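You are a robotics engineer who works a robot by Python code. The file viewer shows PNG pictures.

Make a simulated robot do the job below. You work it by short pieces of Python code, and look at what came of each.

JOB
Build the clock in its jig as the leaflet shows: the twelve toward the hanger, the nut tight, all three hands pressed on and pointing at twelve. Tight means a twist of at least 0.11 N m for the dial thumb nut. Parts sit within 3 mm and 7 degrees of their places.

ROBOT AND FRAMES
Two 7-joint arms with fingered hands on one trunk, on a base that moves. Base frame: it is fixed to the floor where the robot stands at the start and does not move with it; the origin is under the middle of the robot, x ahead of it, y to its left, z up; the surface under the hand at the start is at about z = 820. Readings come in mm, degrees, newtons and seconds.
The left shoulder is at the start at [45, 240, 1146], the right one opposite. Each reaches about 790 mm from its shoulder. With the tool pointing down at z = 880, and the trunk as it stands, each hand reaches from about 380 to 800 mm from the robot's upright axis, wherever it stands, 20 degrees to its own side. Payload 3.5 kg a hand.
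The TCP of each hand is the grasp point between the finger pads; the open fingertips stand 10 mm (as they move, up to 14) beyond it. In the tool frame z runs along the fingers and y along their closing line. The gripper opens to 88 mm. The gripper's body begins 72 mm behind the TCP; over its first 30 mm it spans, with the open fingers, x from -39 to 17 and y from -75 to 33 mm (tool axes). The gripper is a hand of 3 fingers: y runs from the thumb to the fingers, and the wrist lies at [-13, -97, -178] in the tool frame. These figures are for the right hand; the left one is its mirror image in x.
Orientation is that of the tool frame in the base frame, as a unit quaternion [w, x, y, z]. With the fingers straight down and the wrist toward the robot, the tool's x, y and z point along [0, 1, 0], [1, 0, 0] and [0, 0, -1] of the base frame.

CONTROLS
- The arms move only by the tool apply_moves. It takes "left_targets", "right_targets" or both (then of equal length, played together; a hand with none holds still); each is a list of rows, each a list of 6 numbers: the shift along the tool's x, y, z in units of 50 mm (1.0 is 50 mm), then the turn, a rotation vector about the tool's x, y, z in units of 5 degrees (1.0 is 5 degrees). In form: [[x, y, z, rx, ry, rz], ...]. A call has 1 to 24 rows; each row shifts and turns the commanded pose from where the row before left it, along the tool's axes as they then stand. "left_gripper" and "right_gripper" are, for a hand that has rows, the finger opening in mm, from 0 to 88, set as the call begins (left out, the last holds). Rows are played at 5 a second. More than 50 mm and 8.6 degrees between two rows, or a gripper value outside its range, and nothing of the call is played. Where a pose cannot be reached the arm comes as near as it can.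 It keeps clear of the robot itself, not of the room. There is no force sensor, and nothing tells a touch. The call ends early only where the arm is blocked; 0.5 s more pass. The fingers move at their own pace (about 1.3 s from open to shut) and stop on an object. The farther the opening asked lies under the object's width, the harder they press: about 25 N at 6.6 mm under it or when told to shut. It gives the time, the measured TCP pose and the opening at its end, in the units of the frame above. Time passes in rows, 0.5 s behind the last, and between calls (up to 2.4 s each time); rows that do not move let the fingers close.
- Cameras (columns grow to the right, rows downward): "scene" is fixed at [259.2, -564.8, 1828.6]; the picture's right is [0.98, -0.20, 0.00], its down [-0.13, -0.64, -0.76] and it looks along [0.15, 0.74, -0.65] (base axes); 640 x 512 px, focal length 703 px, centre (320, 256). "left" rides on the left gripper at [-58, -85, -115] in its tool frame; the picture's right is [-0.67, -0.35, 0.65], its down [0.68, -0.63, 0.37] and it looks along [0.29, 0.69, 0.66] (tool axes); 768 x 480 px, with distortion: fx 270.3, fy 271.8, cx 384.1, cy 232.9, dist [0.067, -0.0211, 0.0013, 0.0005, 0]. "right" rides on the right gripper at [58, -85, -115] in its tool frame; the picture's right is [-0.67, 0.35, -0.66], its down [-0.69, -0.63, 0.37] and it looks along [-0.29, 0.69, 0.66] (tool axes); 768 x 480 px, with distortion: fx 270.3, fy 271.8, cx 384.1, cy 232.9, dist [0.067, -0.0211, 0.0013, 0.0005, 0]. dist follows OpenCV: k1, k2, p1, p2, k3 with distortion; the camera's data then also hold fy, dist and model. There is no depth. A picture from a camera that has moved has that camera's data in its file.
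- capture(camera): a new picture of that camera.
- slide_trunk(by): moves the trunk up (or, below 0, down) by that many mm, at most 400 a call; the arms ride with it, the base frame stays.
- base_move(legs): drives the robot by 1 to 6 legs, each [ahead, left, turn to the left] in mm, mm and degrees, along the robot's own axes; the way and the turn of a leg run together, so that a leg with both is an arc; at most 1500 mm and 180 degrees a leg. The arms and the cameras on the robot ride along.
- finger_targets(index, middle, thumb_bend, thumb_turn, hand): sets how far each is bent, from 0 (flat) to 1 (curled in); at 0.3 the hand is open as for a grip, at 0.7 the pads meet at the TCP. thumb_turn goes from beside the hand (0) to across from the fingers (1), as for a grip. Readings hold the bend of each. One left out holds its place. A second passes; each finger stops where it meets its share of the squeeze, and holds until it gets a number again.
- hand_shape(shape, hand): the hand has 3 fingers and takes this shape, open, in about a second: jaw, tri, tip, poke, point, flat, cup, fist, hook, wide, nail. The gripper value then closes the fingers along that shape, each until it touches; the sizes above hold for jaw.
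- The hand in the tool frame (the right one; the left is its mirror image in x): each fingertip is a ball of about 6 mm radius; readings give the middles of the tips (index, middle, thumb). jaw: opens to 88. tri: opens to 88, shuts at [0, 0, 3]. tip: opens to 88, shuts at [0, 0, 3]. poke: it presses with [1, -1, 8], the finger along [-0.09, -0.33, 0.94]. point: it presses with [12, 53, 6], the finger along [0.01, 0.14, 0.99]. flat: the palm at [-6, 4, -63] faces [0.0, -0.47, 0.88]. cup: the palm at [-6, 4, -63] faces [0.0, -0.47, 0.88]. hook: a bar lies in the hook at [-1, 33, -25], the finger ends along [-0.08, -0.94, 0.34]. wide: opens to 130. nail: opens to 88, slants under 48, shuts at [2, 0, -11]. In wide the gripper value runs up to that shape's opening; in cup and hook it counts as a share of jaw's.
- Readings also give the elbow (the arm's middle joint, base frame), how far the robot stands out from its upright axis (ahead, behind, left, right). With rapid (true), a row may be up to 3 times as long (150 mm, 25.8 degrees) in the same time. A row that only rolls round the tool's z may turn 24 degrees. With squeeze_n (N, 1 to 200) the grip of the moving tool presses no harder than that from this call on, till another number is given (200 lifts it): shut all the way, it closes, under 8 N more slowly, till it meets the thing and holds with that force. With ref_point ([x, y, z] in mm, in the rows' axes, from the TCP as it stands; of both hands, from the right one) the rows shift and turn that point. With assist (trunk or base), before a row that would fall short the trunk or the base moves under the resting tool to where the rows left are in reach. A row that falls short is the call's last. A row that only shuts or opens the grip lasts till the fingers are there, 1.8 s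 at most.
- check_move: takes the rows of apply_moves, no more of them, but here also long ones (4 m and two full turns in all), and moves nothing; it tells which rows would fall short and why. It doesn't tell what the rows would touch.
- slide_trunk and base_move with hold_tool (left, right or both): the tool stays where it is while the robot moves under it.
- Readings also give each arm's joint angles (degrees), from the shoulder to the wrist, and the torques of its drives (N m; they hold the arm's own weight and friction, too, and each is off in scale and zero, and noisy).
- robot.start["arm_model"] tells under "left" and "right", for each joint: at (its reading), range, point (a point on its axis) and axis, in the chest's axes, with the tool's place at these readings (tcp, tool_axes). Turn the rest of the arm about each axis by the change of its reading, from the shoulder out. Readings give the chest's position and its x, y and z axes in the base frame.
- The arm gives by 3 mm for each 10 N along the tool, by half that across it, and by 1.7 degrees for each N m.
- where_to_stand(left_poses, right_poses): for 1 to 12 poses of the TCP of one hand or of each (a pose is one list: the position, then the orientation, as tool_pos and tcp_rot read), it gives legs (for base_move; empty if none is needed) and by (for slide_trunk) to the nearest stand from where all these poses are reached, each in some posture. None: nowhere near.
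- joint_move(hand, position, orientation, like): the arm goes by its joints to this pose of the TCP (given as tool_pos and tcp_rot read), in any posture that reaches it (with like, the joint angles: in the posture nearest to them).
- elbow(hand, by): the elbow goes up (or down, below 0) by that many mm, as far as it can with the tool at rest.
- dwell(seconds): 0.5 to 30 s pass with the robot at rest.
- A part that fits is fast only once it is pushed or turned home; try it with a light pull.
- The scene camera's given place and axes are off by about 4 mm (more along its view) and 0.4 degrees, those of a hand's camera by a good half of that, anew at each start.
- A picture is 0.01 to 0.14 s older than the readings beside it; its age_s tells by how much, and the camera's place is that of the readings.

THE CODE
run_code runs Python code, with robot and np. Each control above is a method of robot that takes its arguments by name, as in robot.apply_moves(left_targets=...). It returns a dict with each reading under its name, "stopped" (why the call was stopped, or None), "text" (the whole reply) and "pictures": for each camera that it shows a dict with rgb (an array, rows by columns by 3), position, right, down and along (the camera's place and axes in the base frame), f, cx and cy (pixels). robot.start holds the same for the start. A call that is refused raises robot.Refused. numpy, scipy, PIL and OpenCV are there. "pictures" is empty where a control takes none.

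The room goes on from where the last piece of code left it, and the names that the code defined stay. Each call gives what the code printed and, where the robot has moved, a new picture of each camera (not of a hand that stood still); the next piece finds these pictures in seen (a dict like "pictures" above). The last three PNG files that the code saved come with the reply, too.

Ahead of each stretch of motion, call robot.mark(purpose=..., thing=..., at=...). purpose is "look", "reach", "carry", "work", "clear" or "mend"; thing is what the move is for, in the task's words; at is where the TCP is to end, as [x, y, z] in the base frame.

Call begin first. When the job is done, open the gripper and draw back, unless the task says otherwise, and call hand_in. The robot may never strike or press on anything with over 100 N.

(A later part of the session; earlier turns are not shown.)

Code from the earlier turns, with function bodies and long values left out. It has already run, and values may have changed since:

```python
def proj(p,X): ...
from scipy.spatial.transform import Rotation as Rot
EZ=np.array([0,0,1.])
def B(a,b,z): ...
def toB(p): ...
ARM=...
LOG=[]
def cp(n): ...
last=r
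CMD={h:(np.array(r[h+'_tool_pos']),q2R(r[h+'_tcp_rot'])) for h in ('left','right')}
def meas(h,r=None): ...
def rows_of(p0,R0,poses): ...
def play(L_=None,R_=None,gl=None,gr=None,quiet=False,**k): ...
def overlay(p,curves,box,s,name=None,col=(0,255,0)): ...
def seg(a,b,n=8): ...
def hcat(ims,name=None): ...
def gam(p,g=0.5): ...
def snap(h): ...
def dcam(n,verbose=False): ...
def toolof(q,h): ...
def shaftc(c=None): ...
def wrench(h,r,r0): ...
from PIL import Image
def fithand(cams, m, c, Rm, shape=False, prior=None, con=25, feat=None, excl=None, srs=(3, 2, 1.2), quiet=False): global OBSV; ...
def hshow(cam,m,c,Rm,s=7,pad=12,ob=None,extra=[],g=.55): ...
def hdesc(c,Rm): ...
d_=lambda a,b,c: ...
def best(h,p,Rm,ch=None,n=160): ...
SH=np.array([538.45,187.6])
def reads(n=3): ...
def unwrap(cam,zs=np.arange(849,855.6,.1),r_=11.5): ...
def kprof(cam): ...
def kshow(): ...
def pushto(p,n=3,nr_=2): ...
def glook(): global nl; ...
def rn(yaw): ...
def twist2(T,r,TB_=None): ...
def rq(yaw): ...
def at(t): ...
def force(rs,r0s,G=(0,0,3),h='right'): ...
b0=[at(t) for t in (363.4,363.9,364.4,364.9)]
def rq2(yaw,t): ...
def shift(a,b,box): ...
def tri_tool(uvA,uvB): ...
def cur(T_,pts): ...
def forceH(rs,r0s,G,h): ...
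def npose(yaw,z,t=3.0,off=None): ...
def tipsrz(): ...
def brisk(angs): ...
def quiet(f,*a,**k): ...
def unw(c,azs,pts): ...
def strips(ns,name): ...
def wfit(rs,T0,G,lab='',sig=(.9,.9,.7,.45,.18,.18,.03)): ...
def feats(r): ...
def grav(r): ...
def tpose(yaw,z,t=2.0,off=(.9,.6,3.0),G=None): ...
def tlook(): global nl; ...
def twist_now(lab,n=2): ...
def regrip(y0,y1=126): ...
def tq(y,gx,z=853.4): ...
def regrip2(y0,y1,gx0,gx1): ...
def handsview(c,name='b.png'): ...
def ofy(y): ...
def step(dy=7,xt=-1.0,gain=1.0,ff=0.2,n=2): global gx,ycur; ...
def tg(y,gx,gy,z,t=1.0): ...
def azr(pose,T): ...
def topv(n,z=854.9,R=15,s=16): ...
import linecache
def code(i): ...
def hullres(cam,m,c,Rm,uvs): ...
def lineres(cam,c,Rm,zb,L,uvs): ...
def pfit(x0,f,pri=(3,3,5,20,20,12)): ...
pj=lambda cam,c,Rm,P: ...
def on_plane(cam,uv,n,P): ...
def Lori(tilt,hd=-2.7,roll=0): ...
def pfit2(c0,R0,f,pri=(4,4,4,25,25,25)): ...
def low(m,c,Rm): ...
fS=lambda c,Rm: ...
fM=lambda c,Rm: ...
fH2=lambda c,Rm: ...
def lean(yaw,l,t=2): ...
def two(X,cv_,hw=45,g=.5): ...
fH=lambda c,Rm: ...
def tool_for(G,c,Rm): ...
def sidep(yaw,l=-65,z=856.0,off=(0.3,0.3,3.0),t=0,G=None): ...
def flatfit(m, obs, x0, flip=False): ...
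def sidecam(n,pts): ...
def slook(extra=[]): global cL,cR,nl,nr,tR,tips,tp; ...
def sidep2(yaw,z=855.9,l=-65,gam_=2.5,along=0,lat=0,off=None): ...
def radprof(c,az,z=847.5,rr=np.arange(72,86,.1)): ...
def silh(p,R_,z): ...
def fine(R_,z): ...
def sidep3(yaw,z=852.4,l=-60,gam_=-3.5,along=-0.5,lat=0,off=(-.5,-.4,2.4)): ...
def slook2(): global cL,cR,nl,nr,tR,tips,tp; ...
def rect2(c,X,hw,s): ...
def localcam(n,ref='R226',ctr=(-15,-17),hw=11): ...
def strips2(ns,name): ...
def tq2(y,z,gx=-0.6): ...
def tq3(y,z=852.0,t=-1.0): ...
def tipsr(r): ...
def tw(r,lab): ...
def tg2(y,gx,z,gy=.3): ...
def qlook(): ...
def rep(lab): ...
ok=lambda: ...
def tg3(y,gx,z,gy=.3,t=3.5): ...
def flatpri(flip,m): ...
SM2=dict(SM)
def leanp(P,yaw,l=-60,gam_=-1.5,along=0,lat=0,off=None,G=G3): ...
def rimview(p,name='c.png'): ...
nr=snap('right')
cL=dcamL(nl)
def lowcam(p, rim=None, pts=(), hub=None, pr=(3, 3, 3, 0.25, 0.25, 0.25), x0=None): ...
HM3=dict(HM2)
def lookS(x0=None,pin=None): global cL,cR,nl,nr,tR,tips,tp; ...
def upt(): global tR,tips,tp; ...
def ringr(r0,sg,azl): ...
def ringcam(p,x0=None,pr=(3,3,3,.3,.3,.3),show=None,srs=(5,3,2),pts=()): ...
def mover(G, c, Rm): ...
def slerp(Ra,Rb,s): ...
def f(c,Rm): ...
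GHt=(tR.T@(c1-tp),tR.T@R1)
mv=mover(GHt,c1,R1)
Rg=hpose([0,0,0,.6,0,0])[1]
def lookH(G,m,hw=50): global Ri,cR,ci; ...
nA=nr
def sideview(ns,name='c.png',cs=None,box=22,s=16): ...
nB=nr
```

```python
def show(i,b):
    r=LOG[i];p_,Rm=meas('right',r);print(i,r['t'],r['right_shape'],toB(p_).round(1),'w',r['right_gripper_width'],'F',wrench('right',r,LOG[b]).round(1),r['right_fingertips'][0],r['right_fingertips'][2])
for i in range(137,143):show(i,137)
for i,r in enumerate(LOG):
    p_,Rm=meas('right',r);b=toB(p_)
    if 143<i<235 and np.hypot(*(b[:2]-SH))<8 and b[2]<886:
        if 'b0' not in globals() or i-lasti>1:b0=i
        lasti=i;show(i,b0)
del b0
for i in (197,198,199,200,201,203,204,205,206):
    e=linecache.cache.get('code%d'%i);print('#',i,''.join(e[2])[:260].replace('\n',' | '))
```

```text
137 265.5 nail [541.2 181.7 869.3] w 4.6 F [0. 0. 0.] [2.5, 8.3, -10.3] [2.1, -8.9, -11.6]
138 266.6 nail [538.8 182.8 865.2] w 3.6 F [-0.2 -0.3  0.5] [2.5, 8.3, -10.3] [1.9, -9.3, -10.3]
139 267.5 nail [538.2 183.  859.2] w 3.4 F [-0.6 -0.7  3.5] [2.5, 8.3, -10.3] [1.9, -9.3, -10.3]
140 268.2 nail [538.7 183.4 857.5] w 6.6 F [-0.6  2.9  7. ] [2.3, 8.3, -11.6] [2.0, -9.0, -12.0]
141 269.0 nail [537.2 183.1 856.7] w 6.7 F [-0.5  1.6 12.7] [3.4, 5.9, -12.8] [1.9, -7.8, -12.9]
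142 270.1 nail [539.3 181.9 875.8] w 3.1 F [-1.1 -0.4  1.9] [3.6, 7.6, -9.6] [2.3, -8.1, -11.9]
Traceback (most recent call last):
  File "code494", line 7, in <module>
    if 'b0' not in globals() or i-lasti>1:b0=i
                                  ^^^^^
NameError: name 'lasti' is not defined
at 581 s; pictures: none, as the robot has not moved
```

```python
li=-9
for i,r in enumerate(LOG):
    p_,Rm=meas('right',r);b=toB(p_)
    if 143<i<235 and np.hypot(*(b[:2]-SH))<8 and b[2]<890:
        if i-li>1:bb=i
        li=i;show(i,bb)
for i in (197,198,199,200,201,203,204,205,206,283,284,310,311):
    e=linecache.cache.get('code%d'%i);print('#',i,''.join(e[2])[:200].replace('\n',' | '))
```

```text
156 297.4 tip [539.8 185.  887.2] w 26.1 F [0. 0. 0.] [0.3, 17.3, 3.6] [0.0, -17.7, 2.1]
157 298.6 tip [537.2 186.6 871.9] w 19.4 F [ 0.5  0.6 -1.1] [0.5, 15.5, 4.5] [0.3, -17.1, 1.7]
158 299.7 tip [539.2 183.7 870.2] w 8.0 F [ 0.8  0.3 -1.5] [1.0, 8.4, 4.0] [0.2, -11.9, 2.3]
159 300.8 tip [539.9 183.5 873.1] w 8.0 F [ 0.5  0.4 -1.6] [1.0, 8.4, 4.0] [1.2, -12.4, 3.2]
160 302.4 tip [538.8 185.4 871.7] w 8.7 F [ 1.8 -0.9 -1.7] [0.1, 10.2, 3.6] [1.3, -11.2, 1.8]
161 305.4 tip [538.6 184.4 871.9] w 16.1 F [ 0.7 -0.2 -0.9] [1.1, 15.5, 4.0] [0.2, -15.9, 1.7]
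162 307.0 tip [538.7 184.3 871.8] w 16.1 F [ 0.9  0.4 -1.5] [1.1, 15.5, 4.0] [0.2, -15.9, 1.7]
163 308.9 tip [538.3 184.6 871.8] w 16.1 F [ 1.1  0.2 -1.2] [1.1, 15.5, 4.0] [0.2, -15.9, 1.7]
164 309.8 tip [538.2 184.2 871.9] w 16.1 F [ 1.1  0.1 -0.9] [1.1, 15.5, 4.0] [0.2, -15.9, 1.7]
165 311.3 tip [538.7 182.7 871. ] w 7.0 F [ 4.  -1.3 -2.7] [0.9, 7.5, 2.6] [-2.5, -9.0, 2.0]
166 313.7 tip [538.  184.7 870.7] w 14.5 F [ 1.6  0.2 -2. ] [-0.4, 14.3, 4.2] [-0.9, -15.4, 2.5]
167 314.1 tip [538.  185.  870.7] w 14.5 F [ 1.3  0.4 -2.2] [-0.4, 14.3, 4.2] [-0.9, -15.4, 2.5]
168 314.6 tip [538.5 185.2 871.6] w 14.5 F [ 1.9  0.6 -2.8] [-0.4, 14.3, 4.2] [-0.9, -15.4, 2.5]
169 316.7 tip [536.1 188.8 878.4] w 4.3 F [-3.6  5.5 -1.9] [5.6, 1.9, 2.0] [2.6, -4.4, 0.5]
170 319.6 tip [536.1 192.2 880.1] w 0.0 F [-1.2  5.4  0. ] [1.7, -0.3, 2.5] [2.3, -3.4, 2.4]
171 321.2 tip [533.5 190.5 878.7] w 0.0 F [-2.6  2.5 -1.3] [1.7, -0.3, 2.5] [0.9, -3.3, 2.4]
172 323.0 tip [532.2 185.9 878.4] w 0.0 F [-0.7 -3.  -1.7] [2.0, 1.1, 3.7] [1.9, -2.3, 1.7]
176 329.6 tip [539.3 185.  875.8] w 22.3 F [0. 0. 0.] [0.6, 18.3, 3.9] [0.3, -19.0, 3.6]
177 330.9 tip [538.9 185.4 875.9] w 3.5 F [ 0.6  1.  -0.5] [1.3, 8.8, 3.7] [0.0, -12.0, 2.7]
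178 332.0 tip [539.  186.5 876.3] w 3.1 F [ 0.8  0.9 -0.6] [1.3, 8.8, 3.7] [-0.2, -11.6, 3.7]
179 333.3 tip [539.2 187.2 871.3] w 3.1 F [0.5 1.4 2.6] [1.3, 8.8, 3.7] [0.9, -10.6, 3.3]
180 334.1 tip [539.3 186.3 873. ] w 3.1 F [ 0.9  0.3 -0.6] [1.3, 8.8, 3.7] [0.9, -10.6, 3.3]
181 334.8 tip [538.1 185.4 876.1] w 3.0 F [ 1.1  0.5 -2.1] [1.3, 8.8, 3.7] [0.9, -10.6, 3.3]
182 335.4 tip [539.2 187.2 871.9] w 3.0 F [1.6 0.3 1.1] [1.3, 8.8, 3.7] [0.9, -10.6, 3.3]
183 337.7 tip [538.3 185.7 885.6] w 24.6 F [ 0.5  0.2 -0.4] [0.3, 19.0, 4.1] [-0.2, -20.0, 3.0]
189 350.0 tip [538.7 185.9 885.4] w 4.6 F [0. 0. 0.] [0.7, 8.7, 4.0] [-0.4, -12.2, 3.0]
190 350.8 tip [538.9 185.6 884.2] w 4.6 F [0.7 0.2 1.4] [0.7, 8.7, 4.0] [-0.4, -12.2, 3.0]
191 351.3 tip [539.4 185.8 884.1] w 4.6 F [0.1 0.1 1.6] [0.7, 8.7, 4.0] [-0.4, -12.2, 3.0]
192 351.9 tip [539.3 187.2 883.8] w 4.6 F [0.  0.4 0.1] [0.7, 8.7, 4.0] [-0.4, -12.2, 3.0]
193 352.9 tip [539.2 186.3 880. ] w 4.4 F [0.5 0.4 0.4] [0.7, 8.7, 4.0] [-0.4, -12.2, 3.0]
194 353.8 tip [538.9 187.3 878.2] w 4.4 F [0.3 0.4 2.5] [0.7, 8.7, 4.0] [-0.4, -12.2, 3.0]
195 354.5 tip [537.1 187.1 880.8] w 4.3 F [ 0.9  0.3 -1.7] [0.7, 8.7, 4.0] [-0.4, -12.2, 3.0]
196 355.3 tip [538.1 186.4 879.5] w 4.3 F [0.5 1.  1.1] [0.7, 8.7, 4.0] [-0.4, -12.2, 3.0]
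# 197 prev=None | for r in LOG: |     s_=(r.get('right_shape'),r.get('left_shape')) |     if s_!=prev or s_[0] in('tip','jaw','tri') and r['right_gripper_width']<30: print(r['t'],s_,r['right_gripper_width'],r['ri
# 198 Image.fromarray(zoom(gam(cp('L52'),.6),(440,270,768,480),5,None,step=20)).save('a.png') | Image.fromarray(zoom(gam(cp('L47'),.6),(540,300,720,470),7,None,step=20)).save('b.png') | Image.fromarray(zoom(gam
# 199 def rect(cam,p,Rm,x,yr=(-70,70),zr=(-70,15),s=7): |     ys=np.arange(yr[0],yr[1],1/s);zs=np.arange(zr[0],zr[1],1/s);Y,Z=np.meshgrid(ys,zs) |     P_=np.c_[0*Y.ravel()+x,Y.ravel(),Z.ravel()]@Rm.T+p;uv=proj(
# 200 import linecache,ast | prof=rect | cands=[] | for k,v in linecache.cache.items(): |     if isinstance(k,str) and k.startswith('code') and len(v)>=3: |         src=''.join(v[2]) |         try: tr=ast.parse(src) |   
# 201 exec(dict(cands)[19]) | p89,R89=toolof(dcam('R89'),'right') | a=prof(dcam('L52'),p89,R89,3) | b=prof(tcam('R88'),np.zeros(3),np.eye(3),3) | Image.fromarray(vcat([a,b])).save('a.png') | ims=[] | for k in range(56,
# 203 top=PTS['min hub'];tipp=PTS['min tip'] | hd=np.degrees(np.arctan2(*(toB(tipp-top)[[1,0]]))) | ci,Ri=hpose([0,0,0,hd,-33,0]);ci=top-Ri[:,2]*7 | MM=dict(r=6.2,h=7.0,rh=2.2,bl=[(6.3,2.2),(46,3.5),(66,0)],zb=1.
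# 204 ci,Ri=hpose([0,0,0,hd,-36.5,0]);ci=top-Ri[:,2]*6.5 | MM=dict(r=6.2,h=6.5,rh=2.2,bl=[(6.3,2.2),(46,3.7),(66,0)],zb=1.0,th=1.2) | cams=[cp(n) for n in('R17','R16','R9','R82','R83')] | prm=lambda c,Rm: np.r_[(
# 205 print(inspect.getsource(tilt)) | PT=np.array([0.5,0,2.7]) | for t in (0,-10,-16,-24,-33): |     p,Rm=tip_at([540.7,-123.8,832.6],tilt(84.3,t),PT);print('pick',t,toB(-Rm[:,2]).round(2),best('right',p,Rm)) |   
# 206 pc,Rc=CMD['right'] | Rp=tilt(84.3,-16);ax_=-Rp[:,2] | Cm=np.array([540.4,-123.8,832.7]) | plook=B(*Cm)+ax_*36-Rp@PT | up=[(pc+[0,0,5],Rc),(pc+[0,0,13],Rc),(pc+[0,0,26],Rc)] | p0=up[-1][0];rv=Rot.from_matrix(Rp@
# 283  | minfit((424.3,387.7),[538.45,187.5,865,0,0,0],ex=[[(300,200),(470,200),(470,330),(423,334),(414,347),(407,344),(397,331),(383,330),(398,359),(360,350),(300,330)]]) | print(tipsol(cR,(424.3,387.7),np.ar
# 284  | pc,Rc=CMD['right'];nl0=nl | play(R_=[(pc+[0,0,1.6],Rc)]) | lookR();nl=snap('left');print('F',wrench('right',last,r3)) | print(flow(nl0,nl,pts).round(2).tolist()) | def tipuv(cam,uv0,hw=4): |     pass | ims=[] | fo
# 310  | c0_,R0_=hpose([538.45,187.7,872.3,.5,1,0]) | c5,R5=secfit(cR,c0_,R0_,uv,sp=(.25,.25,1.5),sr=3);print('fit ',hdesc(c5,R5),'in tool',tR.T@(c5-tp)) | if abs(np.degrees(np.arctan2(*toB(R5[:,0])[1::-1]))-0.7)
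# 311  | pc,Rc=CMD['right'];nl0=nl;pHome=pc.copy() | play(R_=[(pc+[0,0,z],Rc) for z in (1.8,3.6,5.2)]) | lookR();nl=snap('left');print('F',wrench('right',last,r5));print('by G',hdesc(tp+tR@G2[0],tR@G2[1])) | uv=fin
at 581 s; pictures: none, as the robot has not moved
```

```python
nC=nr
robot.mark(purpose='work',thing='hour hand (press on)',at=list(mv((538.7,187.2,856),Rg)[0]))
play(R_=[mv((538.7,187.2,z),Rg) for z in (858.2,858.4,858.7)],gr=17)
lookH(GHt,HM3)
sideview([nA,nB,nC,nr],s=10)
```

```text
t 582.8 chest [24.6, 127.9, 1147.8]
right [425.9 374.8 867. ] B [535.94 186.09 867.  ] err [ 0.93 -0.3  -0.48] rot err [ 0.09  0.09 -0.01] w 16.0 
   q [67.8, 38.2, -84.1, 107.3, -4.5, -27.5, 20.1] el [445.8, -75.7, 1037.1] tips [[0.1, 13.7, 4.0], [-6.8, -2.6, -40.1], [0.4, -14.8, 3.1]]
R270 L222 idx [535.52 202.99 864.21] thumb [544.56 176.03 862.04] G3 [539.25 189.58 863.83] cmd-true [-1.89 -2.11  2.41] [[0.1, 13.7, 4.0], [-6.8, -2.6, -40.1], [0.4, -14.8, 3.1]] 16.0
ringcam [ 0.1   0.41 -1.02 -0.14 -0.1   0.  ] n 150 mad 0.31 sd [0.61 0.46 0.11]
R270 L222 idx [534.71 202.   864.18] thumb [543.76 175.04 862.02] G3 [538.44 188.59 863.8 ] cmd-true [-1.09 -1.12  2.44] [[0.1, 13.7, 4.0], [-6.8, -2.6, -40.1], [0.4, -14.8, 3.1]] 16.0
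foot [538.91 187.89 858.69] heading 0.6 blade rise -0.1 axis [ 0. -0.  1.] F [-0.6 -0.5  0.3]
at 583 s; pictures: scene, right, a.png, b.png, c.png
```

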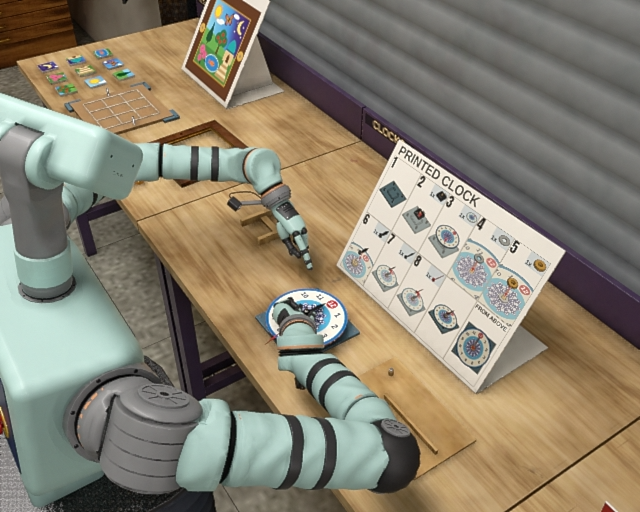

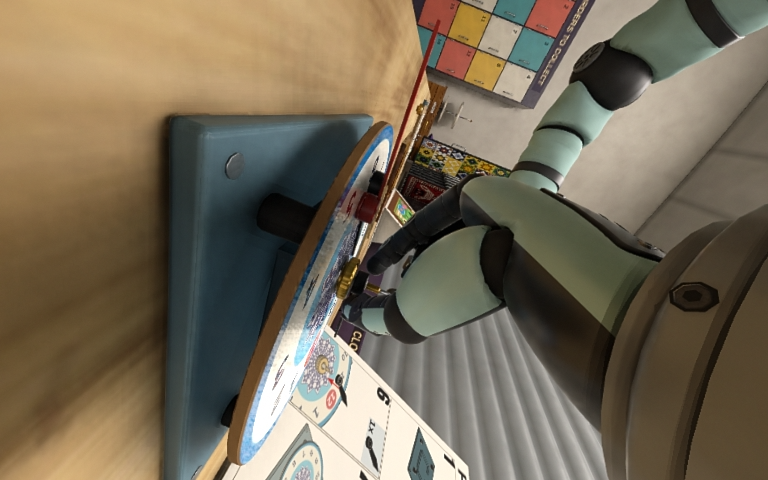

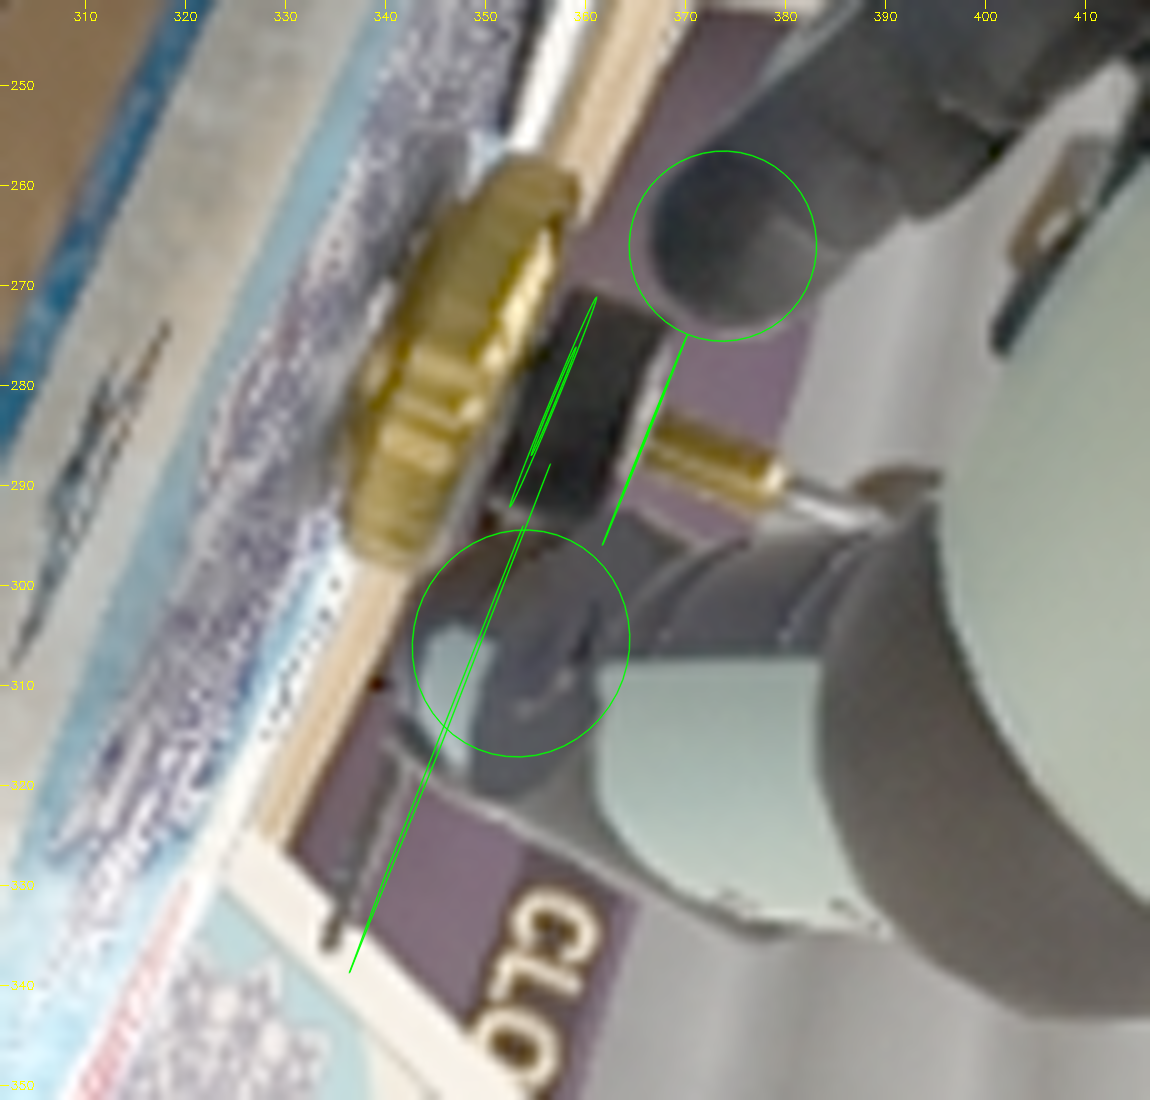

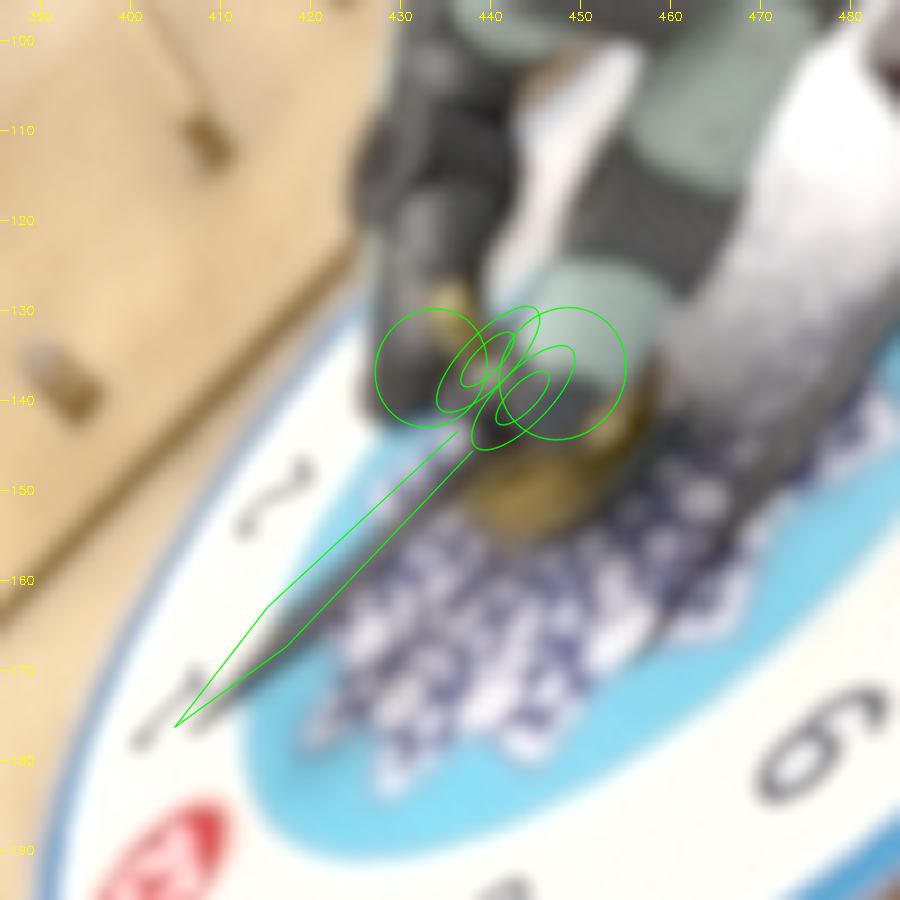

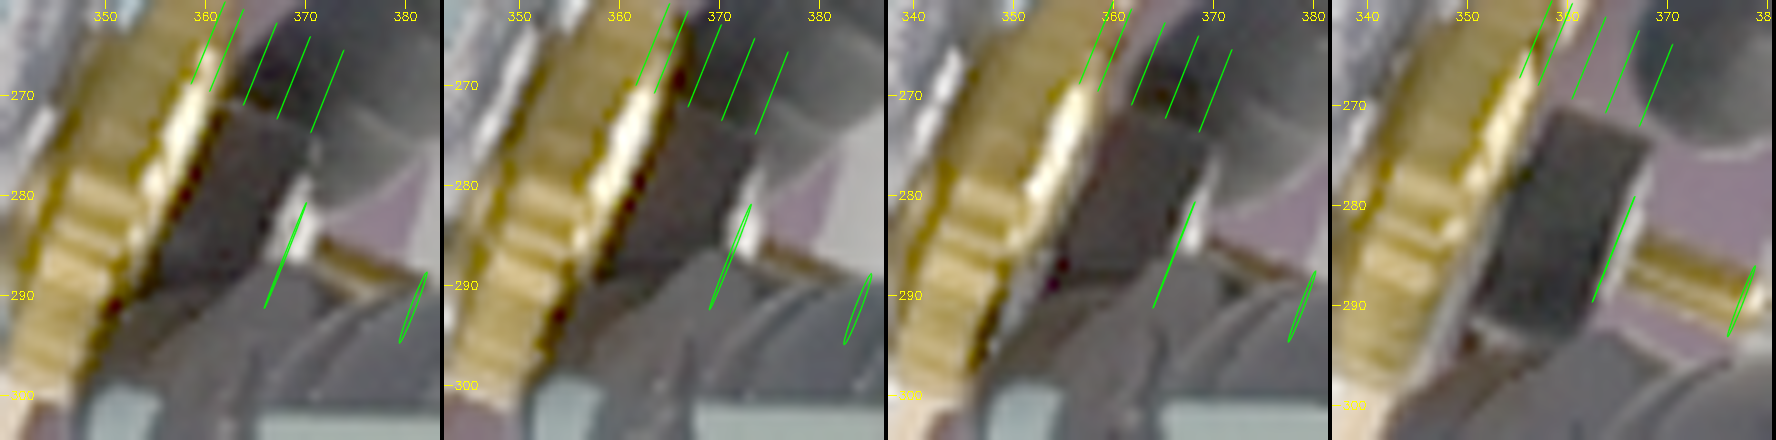

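```python
nD=nr
play(R_=[mv((538.4,187.0,858.0),Rg)]*3,gr=0,squeeze_n=5,quiet=True);r0=last;print(last['right_gripper_width'],last['right_fingertips'])
play(R_=[mv((538.3,187.0,z),Rg) for z in (856.8,855.4,854.2)],quiet=True)
lookH(GHt,HM3);nE=nr
play(R_=[mv((538.4,187.0,z),Rg) for z in (856.5,859,861)],quiet=True)
lookH(GHt,HM3)
sideview([nD,nE,nr],s=12)
```

```text
6.8 [[1.0, 9.5, 3.3], [-6.1, -2.9, -42.6], [-0.7, -11.0, 3.5]]
R271 L223 idx [536.56 196.78 861.4 ] thumb [543.58 178.41 861.46] G3 [538.57 187.55 861.15] cmd-true [-1.62 -0.28  0.59] [[-0.2, 9.2, 4.0], [-6.6, -3.3, -47.5], [-1.7, -10.4, 3.4]] 4.9
ringcam [ 0.33  1.47 -1.12  0.06  0.04  0.01] n 118 mad 0.23 sd [0.62 0.47 0.12]
R271 L223 idx [535.96 196.87 861.74] thumb [542.98 178.5  861.72] G3 [537.98 187.63 861.45] cmd-true [-1.02 -0.36  0.29] [[-0.2, 9.2, 4.0], [-6.6, -3.3, -47.5], [-1.7, -10.4, 3.4]] 4.9
foot [538.45 186.94 856.34] heading 0.6 blade rise 0.0 axis [-0. -0.  1.] F [-1.7 -0.7  4.2]
R272 L224 idx [536.07 198.28 864.92] thumb [542.13 178.72 863.42] G3 [538.41 188.84 865.87] cmd-true [-1.35 -1.57  2.67] [[1.0, 9.4, 4.4], [-6.6, -3.3, -47.5], [1.4, -11.1, 3.3]] 4.1
ringcam [ 0.71  0.39 -1.09 -0.1  -0.01 -0.01] n 151 mad 0.31 sd [0.62 0.46 0.11]
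R272 L224 idx [535.9  197.25 864.88] thumb [541.95 177.69 863.36] G3 [538.24 187.81 865.83] cmd-true [-1.18 -0.54  2.72] [[1.0, 9.4, 4.4], [-6.6, -3.3, -47.5], [1.4, -11.1, 3.3]] 4.1
foot [538.7  187.12 860.71] heading 0.6 blade rise -0.1 axis [ 0. -0.  1.] F [0.3 0.5 0.2]
at 586 s; pictures: scene, right, a.png, b.png, c.png
```

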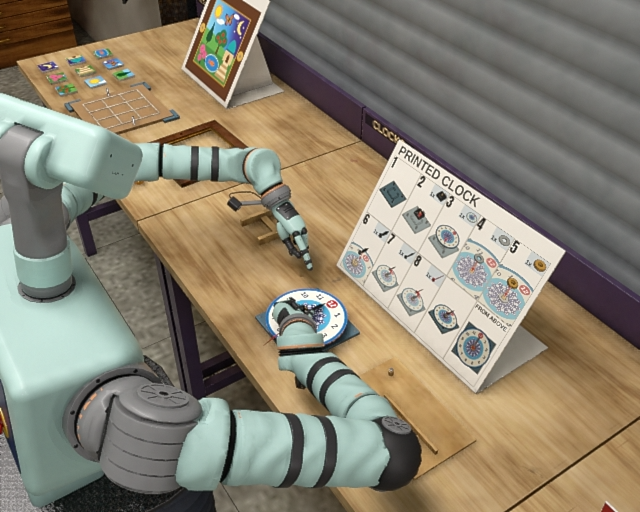

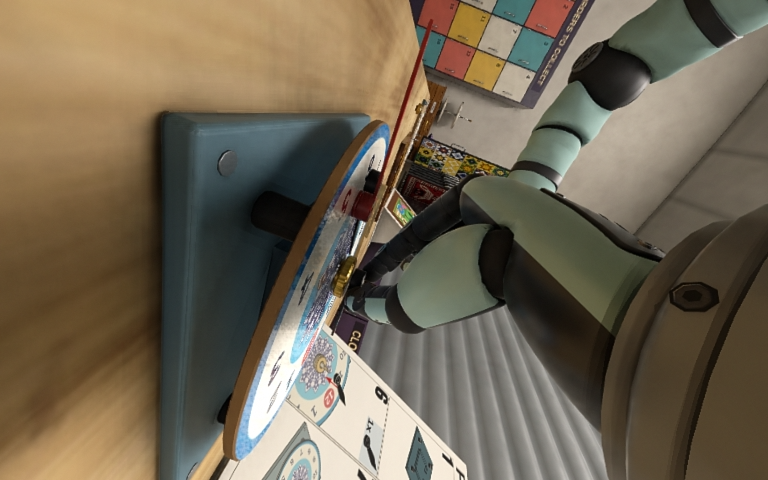

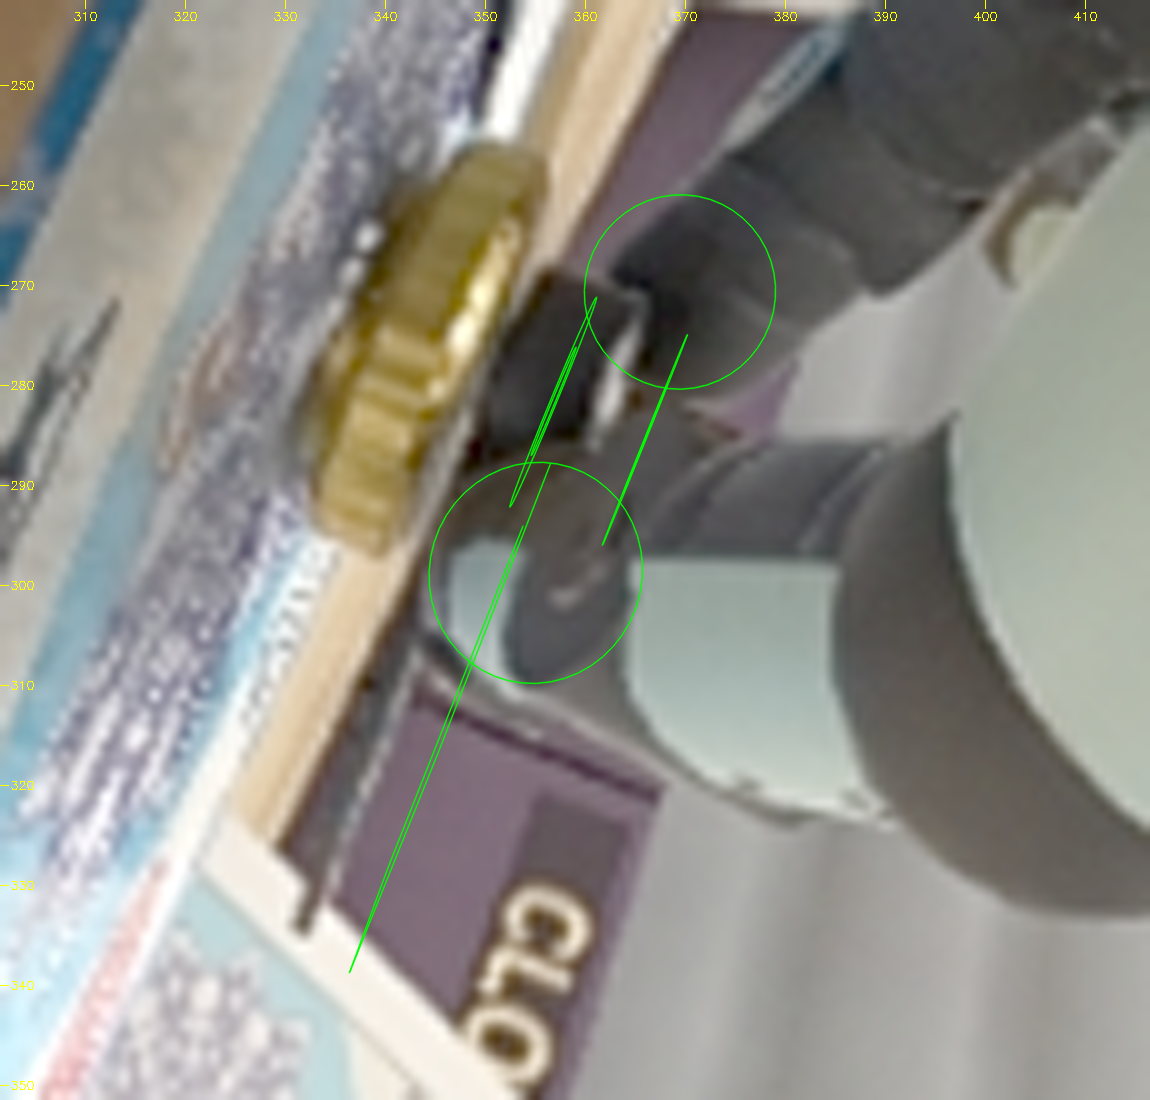

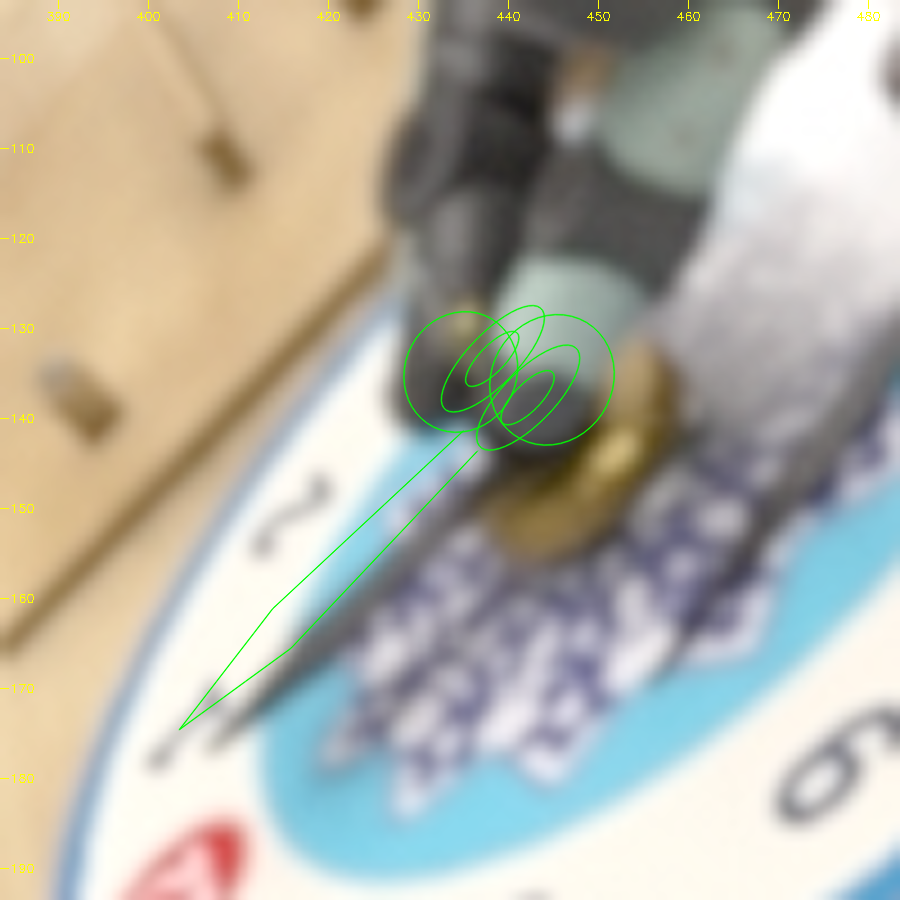

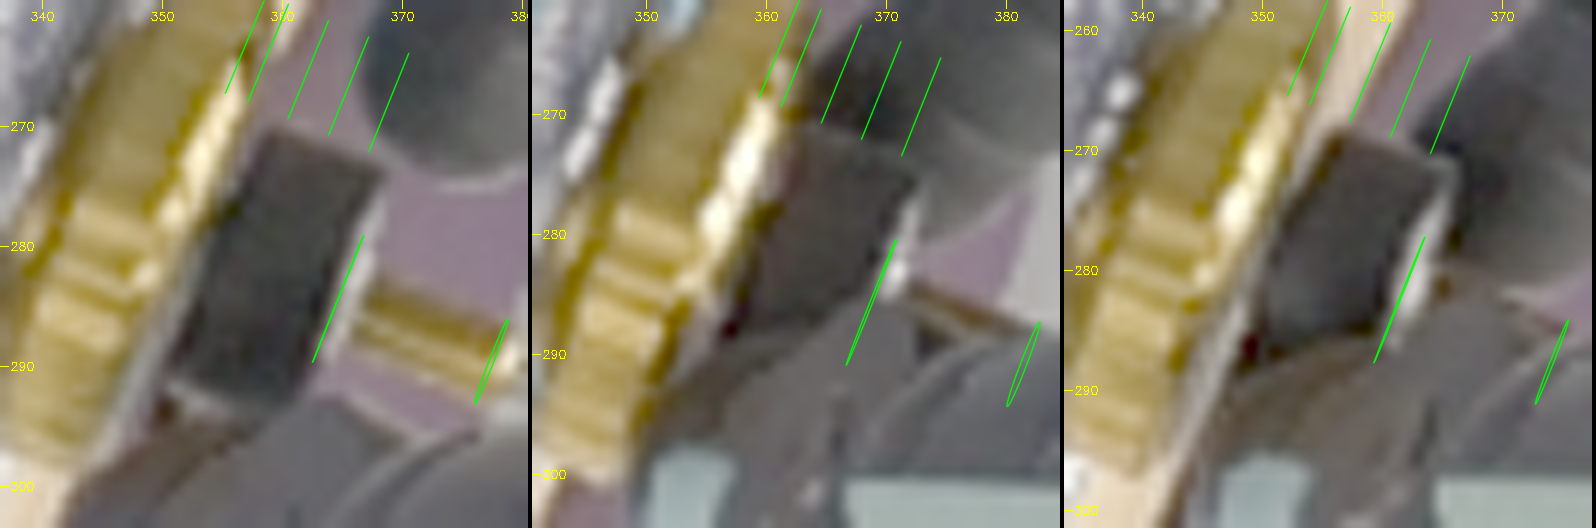

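```python
camsS=[quiet(dcam,'R259'),quiet(ringcam,cp('R264')),quiet(ringcam,cp('R265')),quiet(ringcam,cp('R272'))]
m_,cS,RS_=fithand(camsS[:3],SM2,*Fsecond,prior=lambda c,Rm:np.r_[(toB(c)[2]-856)/.5,np.degrees(toB(Rm[:,2])[:2])/3.],con=20,srs=(3,2,1.2));print(hdesc(cS,RS_))
Image.fromarray(hcat([hshow(c,SM2,cS,RS_,s=4,pad=10) for c in camsS[1:]])).save('a.png')
PNd=cS+RS_@[50,0,.9];print(toB(PNd))
def Lpick(delta=30,hd=None):
    u=RS_[:,0].copy();u[2]=0;u/=np.linalg.norm(u);n=np.cross(u,EZ);d=np.radians(delta)
    z=-n*np.cos(d)-EZ*np.sin(d);y=n*np.sin(d)-EZ*np.cos(d);return np.c_[np.cross(y,z),y,z]
def Lhand(phi=45,hd=0):
    u=d_(np.cos(np.radians(hd)),np.sin(np.radians(hd)),0);n=np.cross(EZ,u);f_=np.radians(phi)
    y=-n*np.cos(f_)+EZ*np.sin(f_);z=-n*np.sin(f_)-EZ*np.cos(f_);return np.c_[np.cross(y,z),y,z]
CH=(np.array(last['chest position']),np.array(last['chest axes']).T);print(ARM['left']['rng'].tolist(),last['left_joint angles'])
print(toB(Lpick()[:,2]),toB(Lpick()[:,0]))
for dl in (30,38):print('pick',dl,best('left',PNd,Lpick(dl)))
print('wait',best('left',PNd+d_(20,110,25),Lpick(30)))
for phi in (20,35,50):
    for hd in (-20,0,20):
        for P in ((490,215,885),):print('hand',phi,hd,P,best('left',B(*P),Lhand(phi,hd)))
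```

```text
n [184, 67, 43] rms 0.38 sd [0.04 0.07 0.04 0.43 0.32 0.09] 
foot [493.47 180.38 855.45] heading -164.7 blade rise 0.8 axis [-0.01 -0.01 -1.  ]
[445.24 167.17 855.27]
[[-66.0, 170.0], [-23.0, 147.0], [-147.0, 147.0], [2.0, 144.0], [-164.0, 164.0], [-164.0, 164.0], [-172.0, 172.0]] [58.9, 59.6, -54.5, 77.2, -73.5, 68.4, 88.3]
[ 0.23 -0.84 -0.5 ] [-0.96 -0.26 -0.  ]
pick 30 18 [28, 29, -29, 125, 91, -123, -154] ez900         | 18 [108, 51, -126, 126, -131, 28, 32] ez1238
pick 38 20 [42, 39, -44, 124, 95, -116, -144] ez961         | 20 [109, 48, -122, 124, -118, 37, 19] ez1243
wait  9 [22, 35, -9, 124, 108, -132, -163] ez911         | 19 [26, 52, -21, 125, -145, 107, -58] ez973
hand 20 -20 (490, 215, 885) 29 [38, 23, -9, 91, 135, -128, -22] ez920           | 53 [43, 40, -28, 91, -106, 102, 78] ez971
hand 20 0 (490, 215, 885) 40 [29, 17, 0, 104, 116, -120, -14] ez886           | 40 [31, 31, -13, 104, -124, 98, 97] ez917
hand 20 20 (490, 215, 885) 28 [21, 18, -3, 116, 95, -101, -8] ez873            | 27 [24, 35, -15, 117, -130, 80, 125] ez912
hand 35 -20 (490, 215, 885) 20 [36, 22, -5, 83, 144, -127, -30] ez913           | 61 [41, 38, -27, 83, -92, 101, 68] ez960
hand 35 0 (490, 215, 885) 39 [25, 20, -1, 99, 125, -106, -30] ez884           | 45 [25, 24, -5, 99, -116, 100, 85] ez892
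hand 35 20 (490, 215, 885) 31 [15, 23, -4, 113, 103, -79, -28] ez873           | 31 [15, 18, 0, 113, -127, 86, 104] ez865
hand 50 -20 (490, 215, 885) 32 [83, 51, -113, 75, -132, -91, -109] ez1123       | 70 [49, 47, -51, 74, -55, 93, 50] ez1001
hand 50 0 (490, 215, 885) 30 [83, 61, -117, 93, -123, -68, -132] ez1143       | 52 [23, 30, -11, 92, -90, 88, 76] ez899
hand 50 20 (490, 215, 885) 37 [11, 18, 0, 107, 117, -75, -47] ez861            | 37 [11, 20, -2, 107, -103, 73, 92] ez864
at 586 s; pictures: a.png
```

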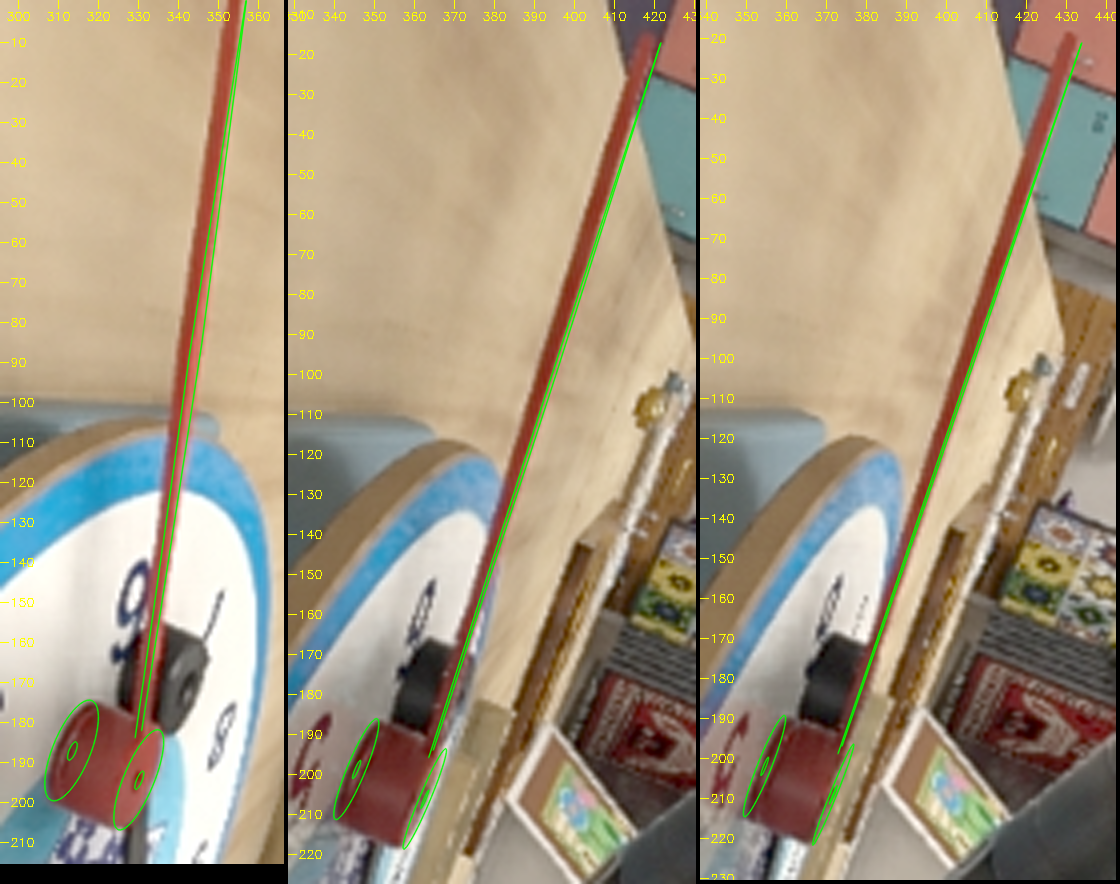

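```python
PNd=B(445.2,167.1,854.6);GL=np.array([-1.0,0,1.8]);RPk=Lpick(30)
def Lat(P,Rm,G=GL,off=(0,0,0)): return (P+d_(*off)-Rm@G,Rm)
def rollpath(p0,R0,p1,R1,n,long=False,lift=0,bow=(0,0,0),ease=.45):
    rv=Rot.from_matrix(R1@R0.T).as_rotvec();a=np.linalg.norm(rv)
    if long:rv=rv/a*(a-2*np.pi)
    o=[]
    for i in range(1,n+1):
        s=i/n;e=(1-ease)*s+ease*s*s*(3-2*s);o.append((p0+(p1-p0)*e+(d_(*bow)+[0,0,lift])*np.sin(np.pi*e),Rot.from_rotvec(rv*e).as_matrix()@R0))
    return o,np.degrees(np.linalg.norm(rv)),toB(rv/np.linalg.norm(rv))
pL,RL=CMD['left'];pPre=Lat(PNd-RPk[:,2]*26,RPk)[0]
print(toB(pL),toB(pL-toolof(cL,'left')[0]))
for long in (False,True):
    ps,ang,ax=rollpath(pL,RL,pPre,RPk,12,long,lift=30,bow=(0,45,0));print(long,ang,ax)
    print(robot.check_move(left_targets=rows_of(pL,RL,ps))['text'][:420])
    for p_,R_ in ps[1::2]:print('  tcp',toB(p_).round(0),'cam',toB(p_+R_@[-58,-85,-115]).round(0),'wrist',toB(p_+R_@[13,-97,-178]).round(0),'knuckle',toB(p_+R_@[0,50,-36]).round(0))
```

```text
[600.89 317.77 877.5 ] [0.05 0.98 2.15]
False 174.1712317522517 [ 0.12 -0.59 -0.8 ]
every row is in reach
left fingertips at the last pose, as now bent (base frame): [[327.0, 368.0, 822.0], [303.0, 366.0, 897.0], [326.0, 375.0, 856.0]]
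  tcp [581. 319. 888.] cam [522. 436. 969.] wrist [ 581.  450. 1043.] knuckle [564. 279. 932.]
  tcp [552. 316. 899.] cam [522. 447. 974.] wrist [ 556.  436. 1063.] knuckle [508. 287. 931.]
  tcp [519. 299. 903.] cam [526. 430. 984.] wrist [ 518.  405. 1076.] knuckle [459. 294. 914.]
  tcp [487. 265. 895.] cam [522. 379. 994.] wrist [ 471.  362. 1073.] knuckle [431. 289. 886.]
  tcp [458. 223. 881.] cam [503. 313. 999.] wrist [ 428.  319. 1058.] knuckle [423. 269. 859.]
  tcp [438. 190. 868.] cam [ 479.  260. 1000.] wrist [ 397.  289. 1042.] knuckle [423. 244. 843.]
True 185.8287682477483 [-0.12  0.59  0.8 ]
left hand would fall short: row 10, 11, 12 (row 10: joint 7 at its end (1 is at the shoulder); short by 5.0 mm and 3.0 degrees; another posture of the arm reaches the last pose; with assist the robot looks for a place from which the rows are in reach)
left fingertips at the last pose, as now bent (base frame): [[327.0, 368.0, 823.0], [303.0, 366.0, 897.0], [326.0, 375.0, 856.0]]
  tcp [581. 319. 888.] cam [502. 400. 993.] wrist [ 564.  460. 1033.] knuckle [609. 287. 933.]
  tcp [552. 316. 899.] cam [ 481.  370. 1025.] wrist [ 520.  456. 1042.] knuckle [603. 306. 932.]
  tcp [519. 299. 903.] cam [ 478.  334. 1047.] wrist [ 472.  430. 1051.] knuckle [577. 319. 914.]
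  tcp [487. 265. 895.] cam [ 485.  301. 1046.] wrist [ 434.  381. 1053.] knuckle [526. 311. 884.]
  tcp [458. 223. 881.] cam [ 486.  276. 1024.] wrist [ 410.  328. 1048.] knuckle [467. 280. 858.]
  tcp [438. 190. 868.] cam [ 479.  260. 1000.] wrist [ 397.  289. 1042.] knuckle [423. 244. 843.]
at 586 s; pictures: scene
```

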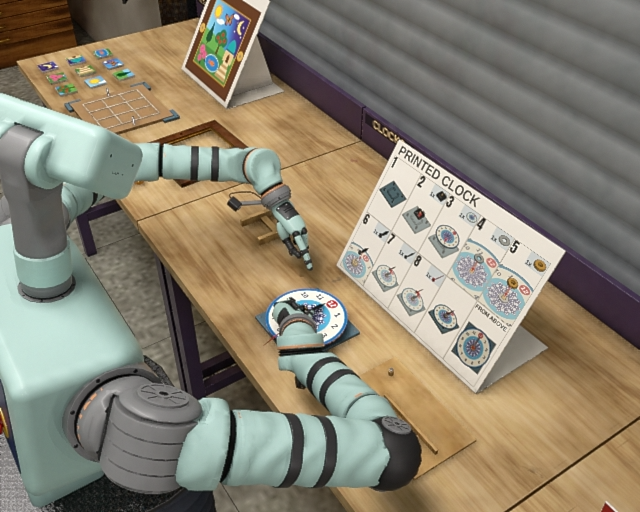

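```python
import linecache
ks=sorted([k for k in linecache.cache if 'code' in k or '<' in k])[-5:]
nr=snap('right');nl=snap('left')
Image.fromarray(gam(cp(nr),.6)['rgb'] if isinstance(gam(cp(nr),.6),dict) else gam(cp(nr),.6)).save('a.png')
Image.fromarray(gam(cp(nl),.6)['rgb'] if isinstance(gam(cp(nl),.6),dict) else gam(cp(nl),.6)).save('b.png')
Image.fromarray(robot.capture(camera='scene')['pictures']['scene']['rgb']).resize((1280,1024),Image.LANCZOS).save('c.png')
print(last['text'])
```

```text
t: 585.9
left_tool_pos: [436.4, 518.5, 876.6]
left_tcp_rot: [0.118, 0.959, 0.257, 0.031]
left_gripper_width: 0.2
left_shape: point
left_bend: [0.29, 1.0, 0.99, 0.87]
left_fingertips: [[-11.7, 52.0, 0.2], [7.0, -5.3, -48.2], [-15.4, 26.1, -22.2]]
left_joint angles: [58.9, 59.6, -54.5, 77.2, -73.5, 68.4, 88.3]
left_joint torques: [12.66, 6.9, 5.76, 1.5, 0.35, 0.08, 0.06]
left_elbow: [92.9, 639.5, 1071.1]
right_tool_pos: [424.8, 373.6, 868.9]
right_tcp_rot: [0.464, -0.291, 0.807, 0.22]
right_gripper_width: 4.1
right_shape: tip
right_bend: [0.66, 0.99, 0.68, 1.0]
right_fingertips: [[1.0, 9.4, 4.4], [-6.6, -3.3, -47.5], [1.4, -11.1, 3.3]]
right_joint angles: [68.5, 38.4, -84.8, 107.5, -5.4, -27.7, 21.7]
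right_joint torques: [11.1, 2.17, 6.95, 1.91, -0.01, 0.06, 0.06]
right_elbow: [445.4, -72.4, 1040.9]
right joints allow a turn about the tool's z of: [70.0, -70.0]
trunk travel left (down, up): [-225.0, 229.0]
robot x, y, heading: [11.0, 123.9, 22.3]
stands out: [586.0, 262.0, 516.0, 408.0]
chest position: [24.7, 128.2, 1150.2]
chest axes: [[0.9152, 0.3772, -0.1421], [-0.3811, 0.9245, -0.0006], [0.1311, 0.0547, 0.9899]]
at 586 s; pictures: a.png, b.png, c.png
```

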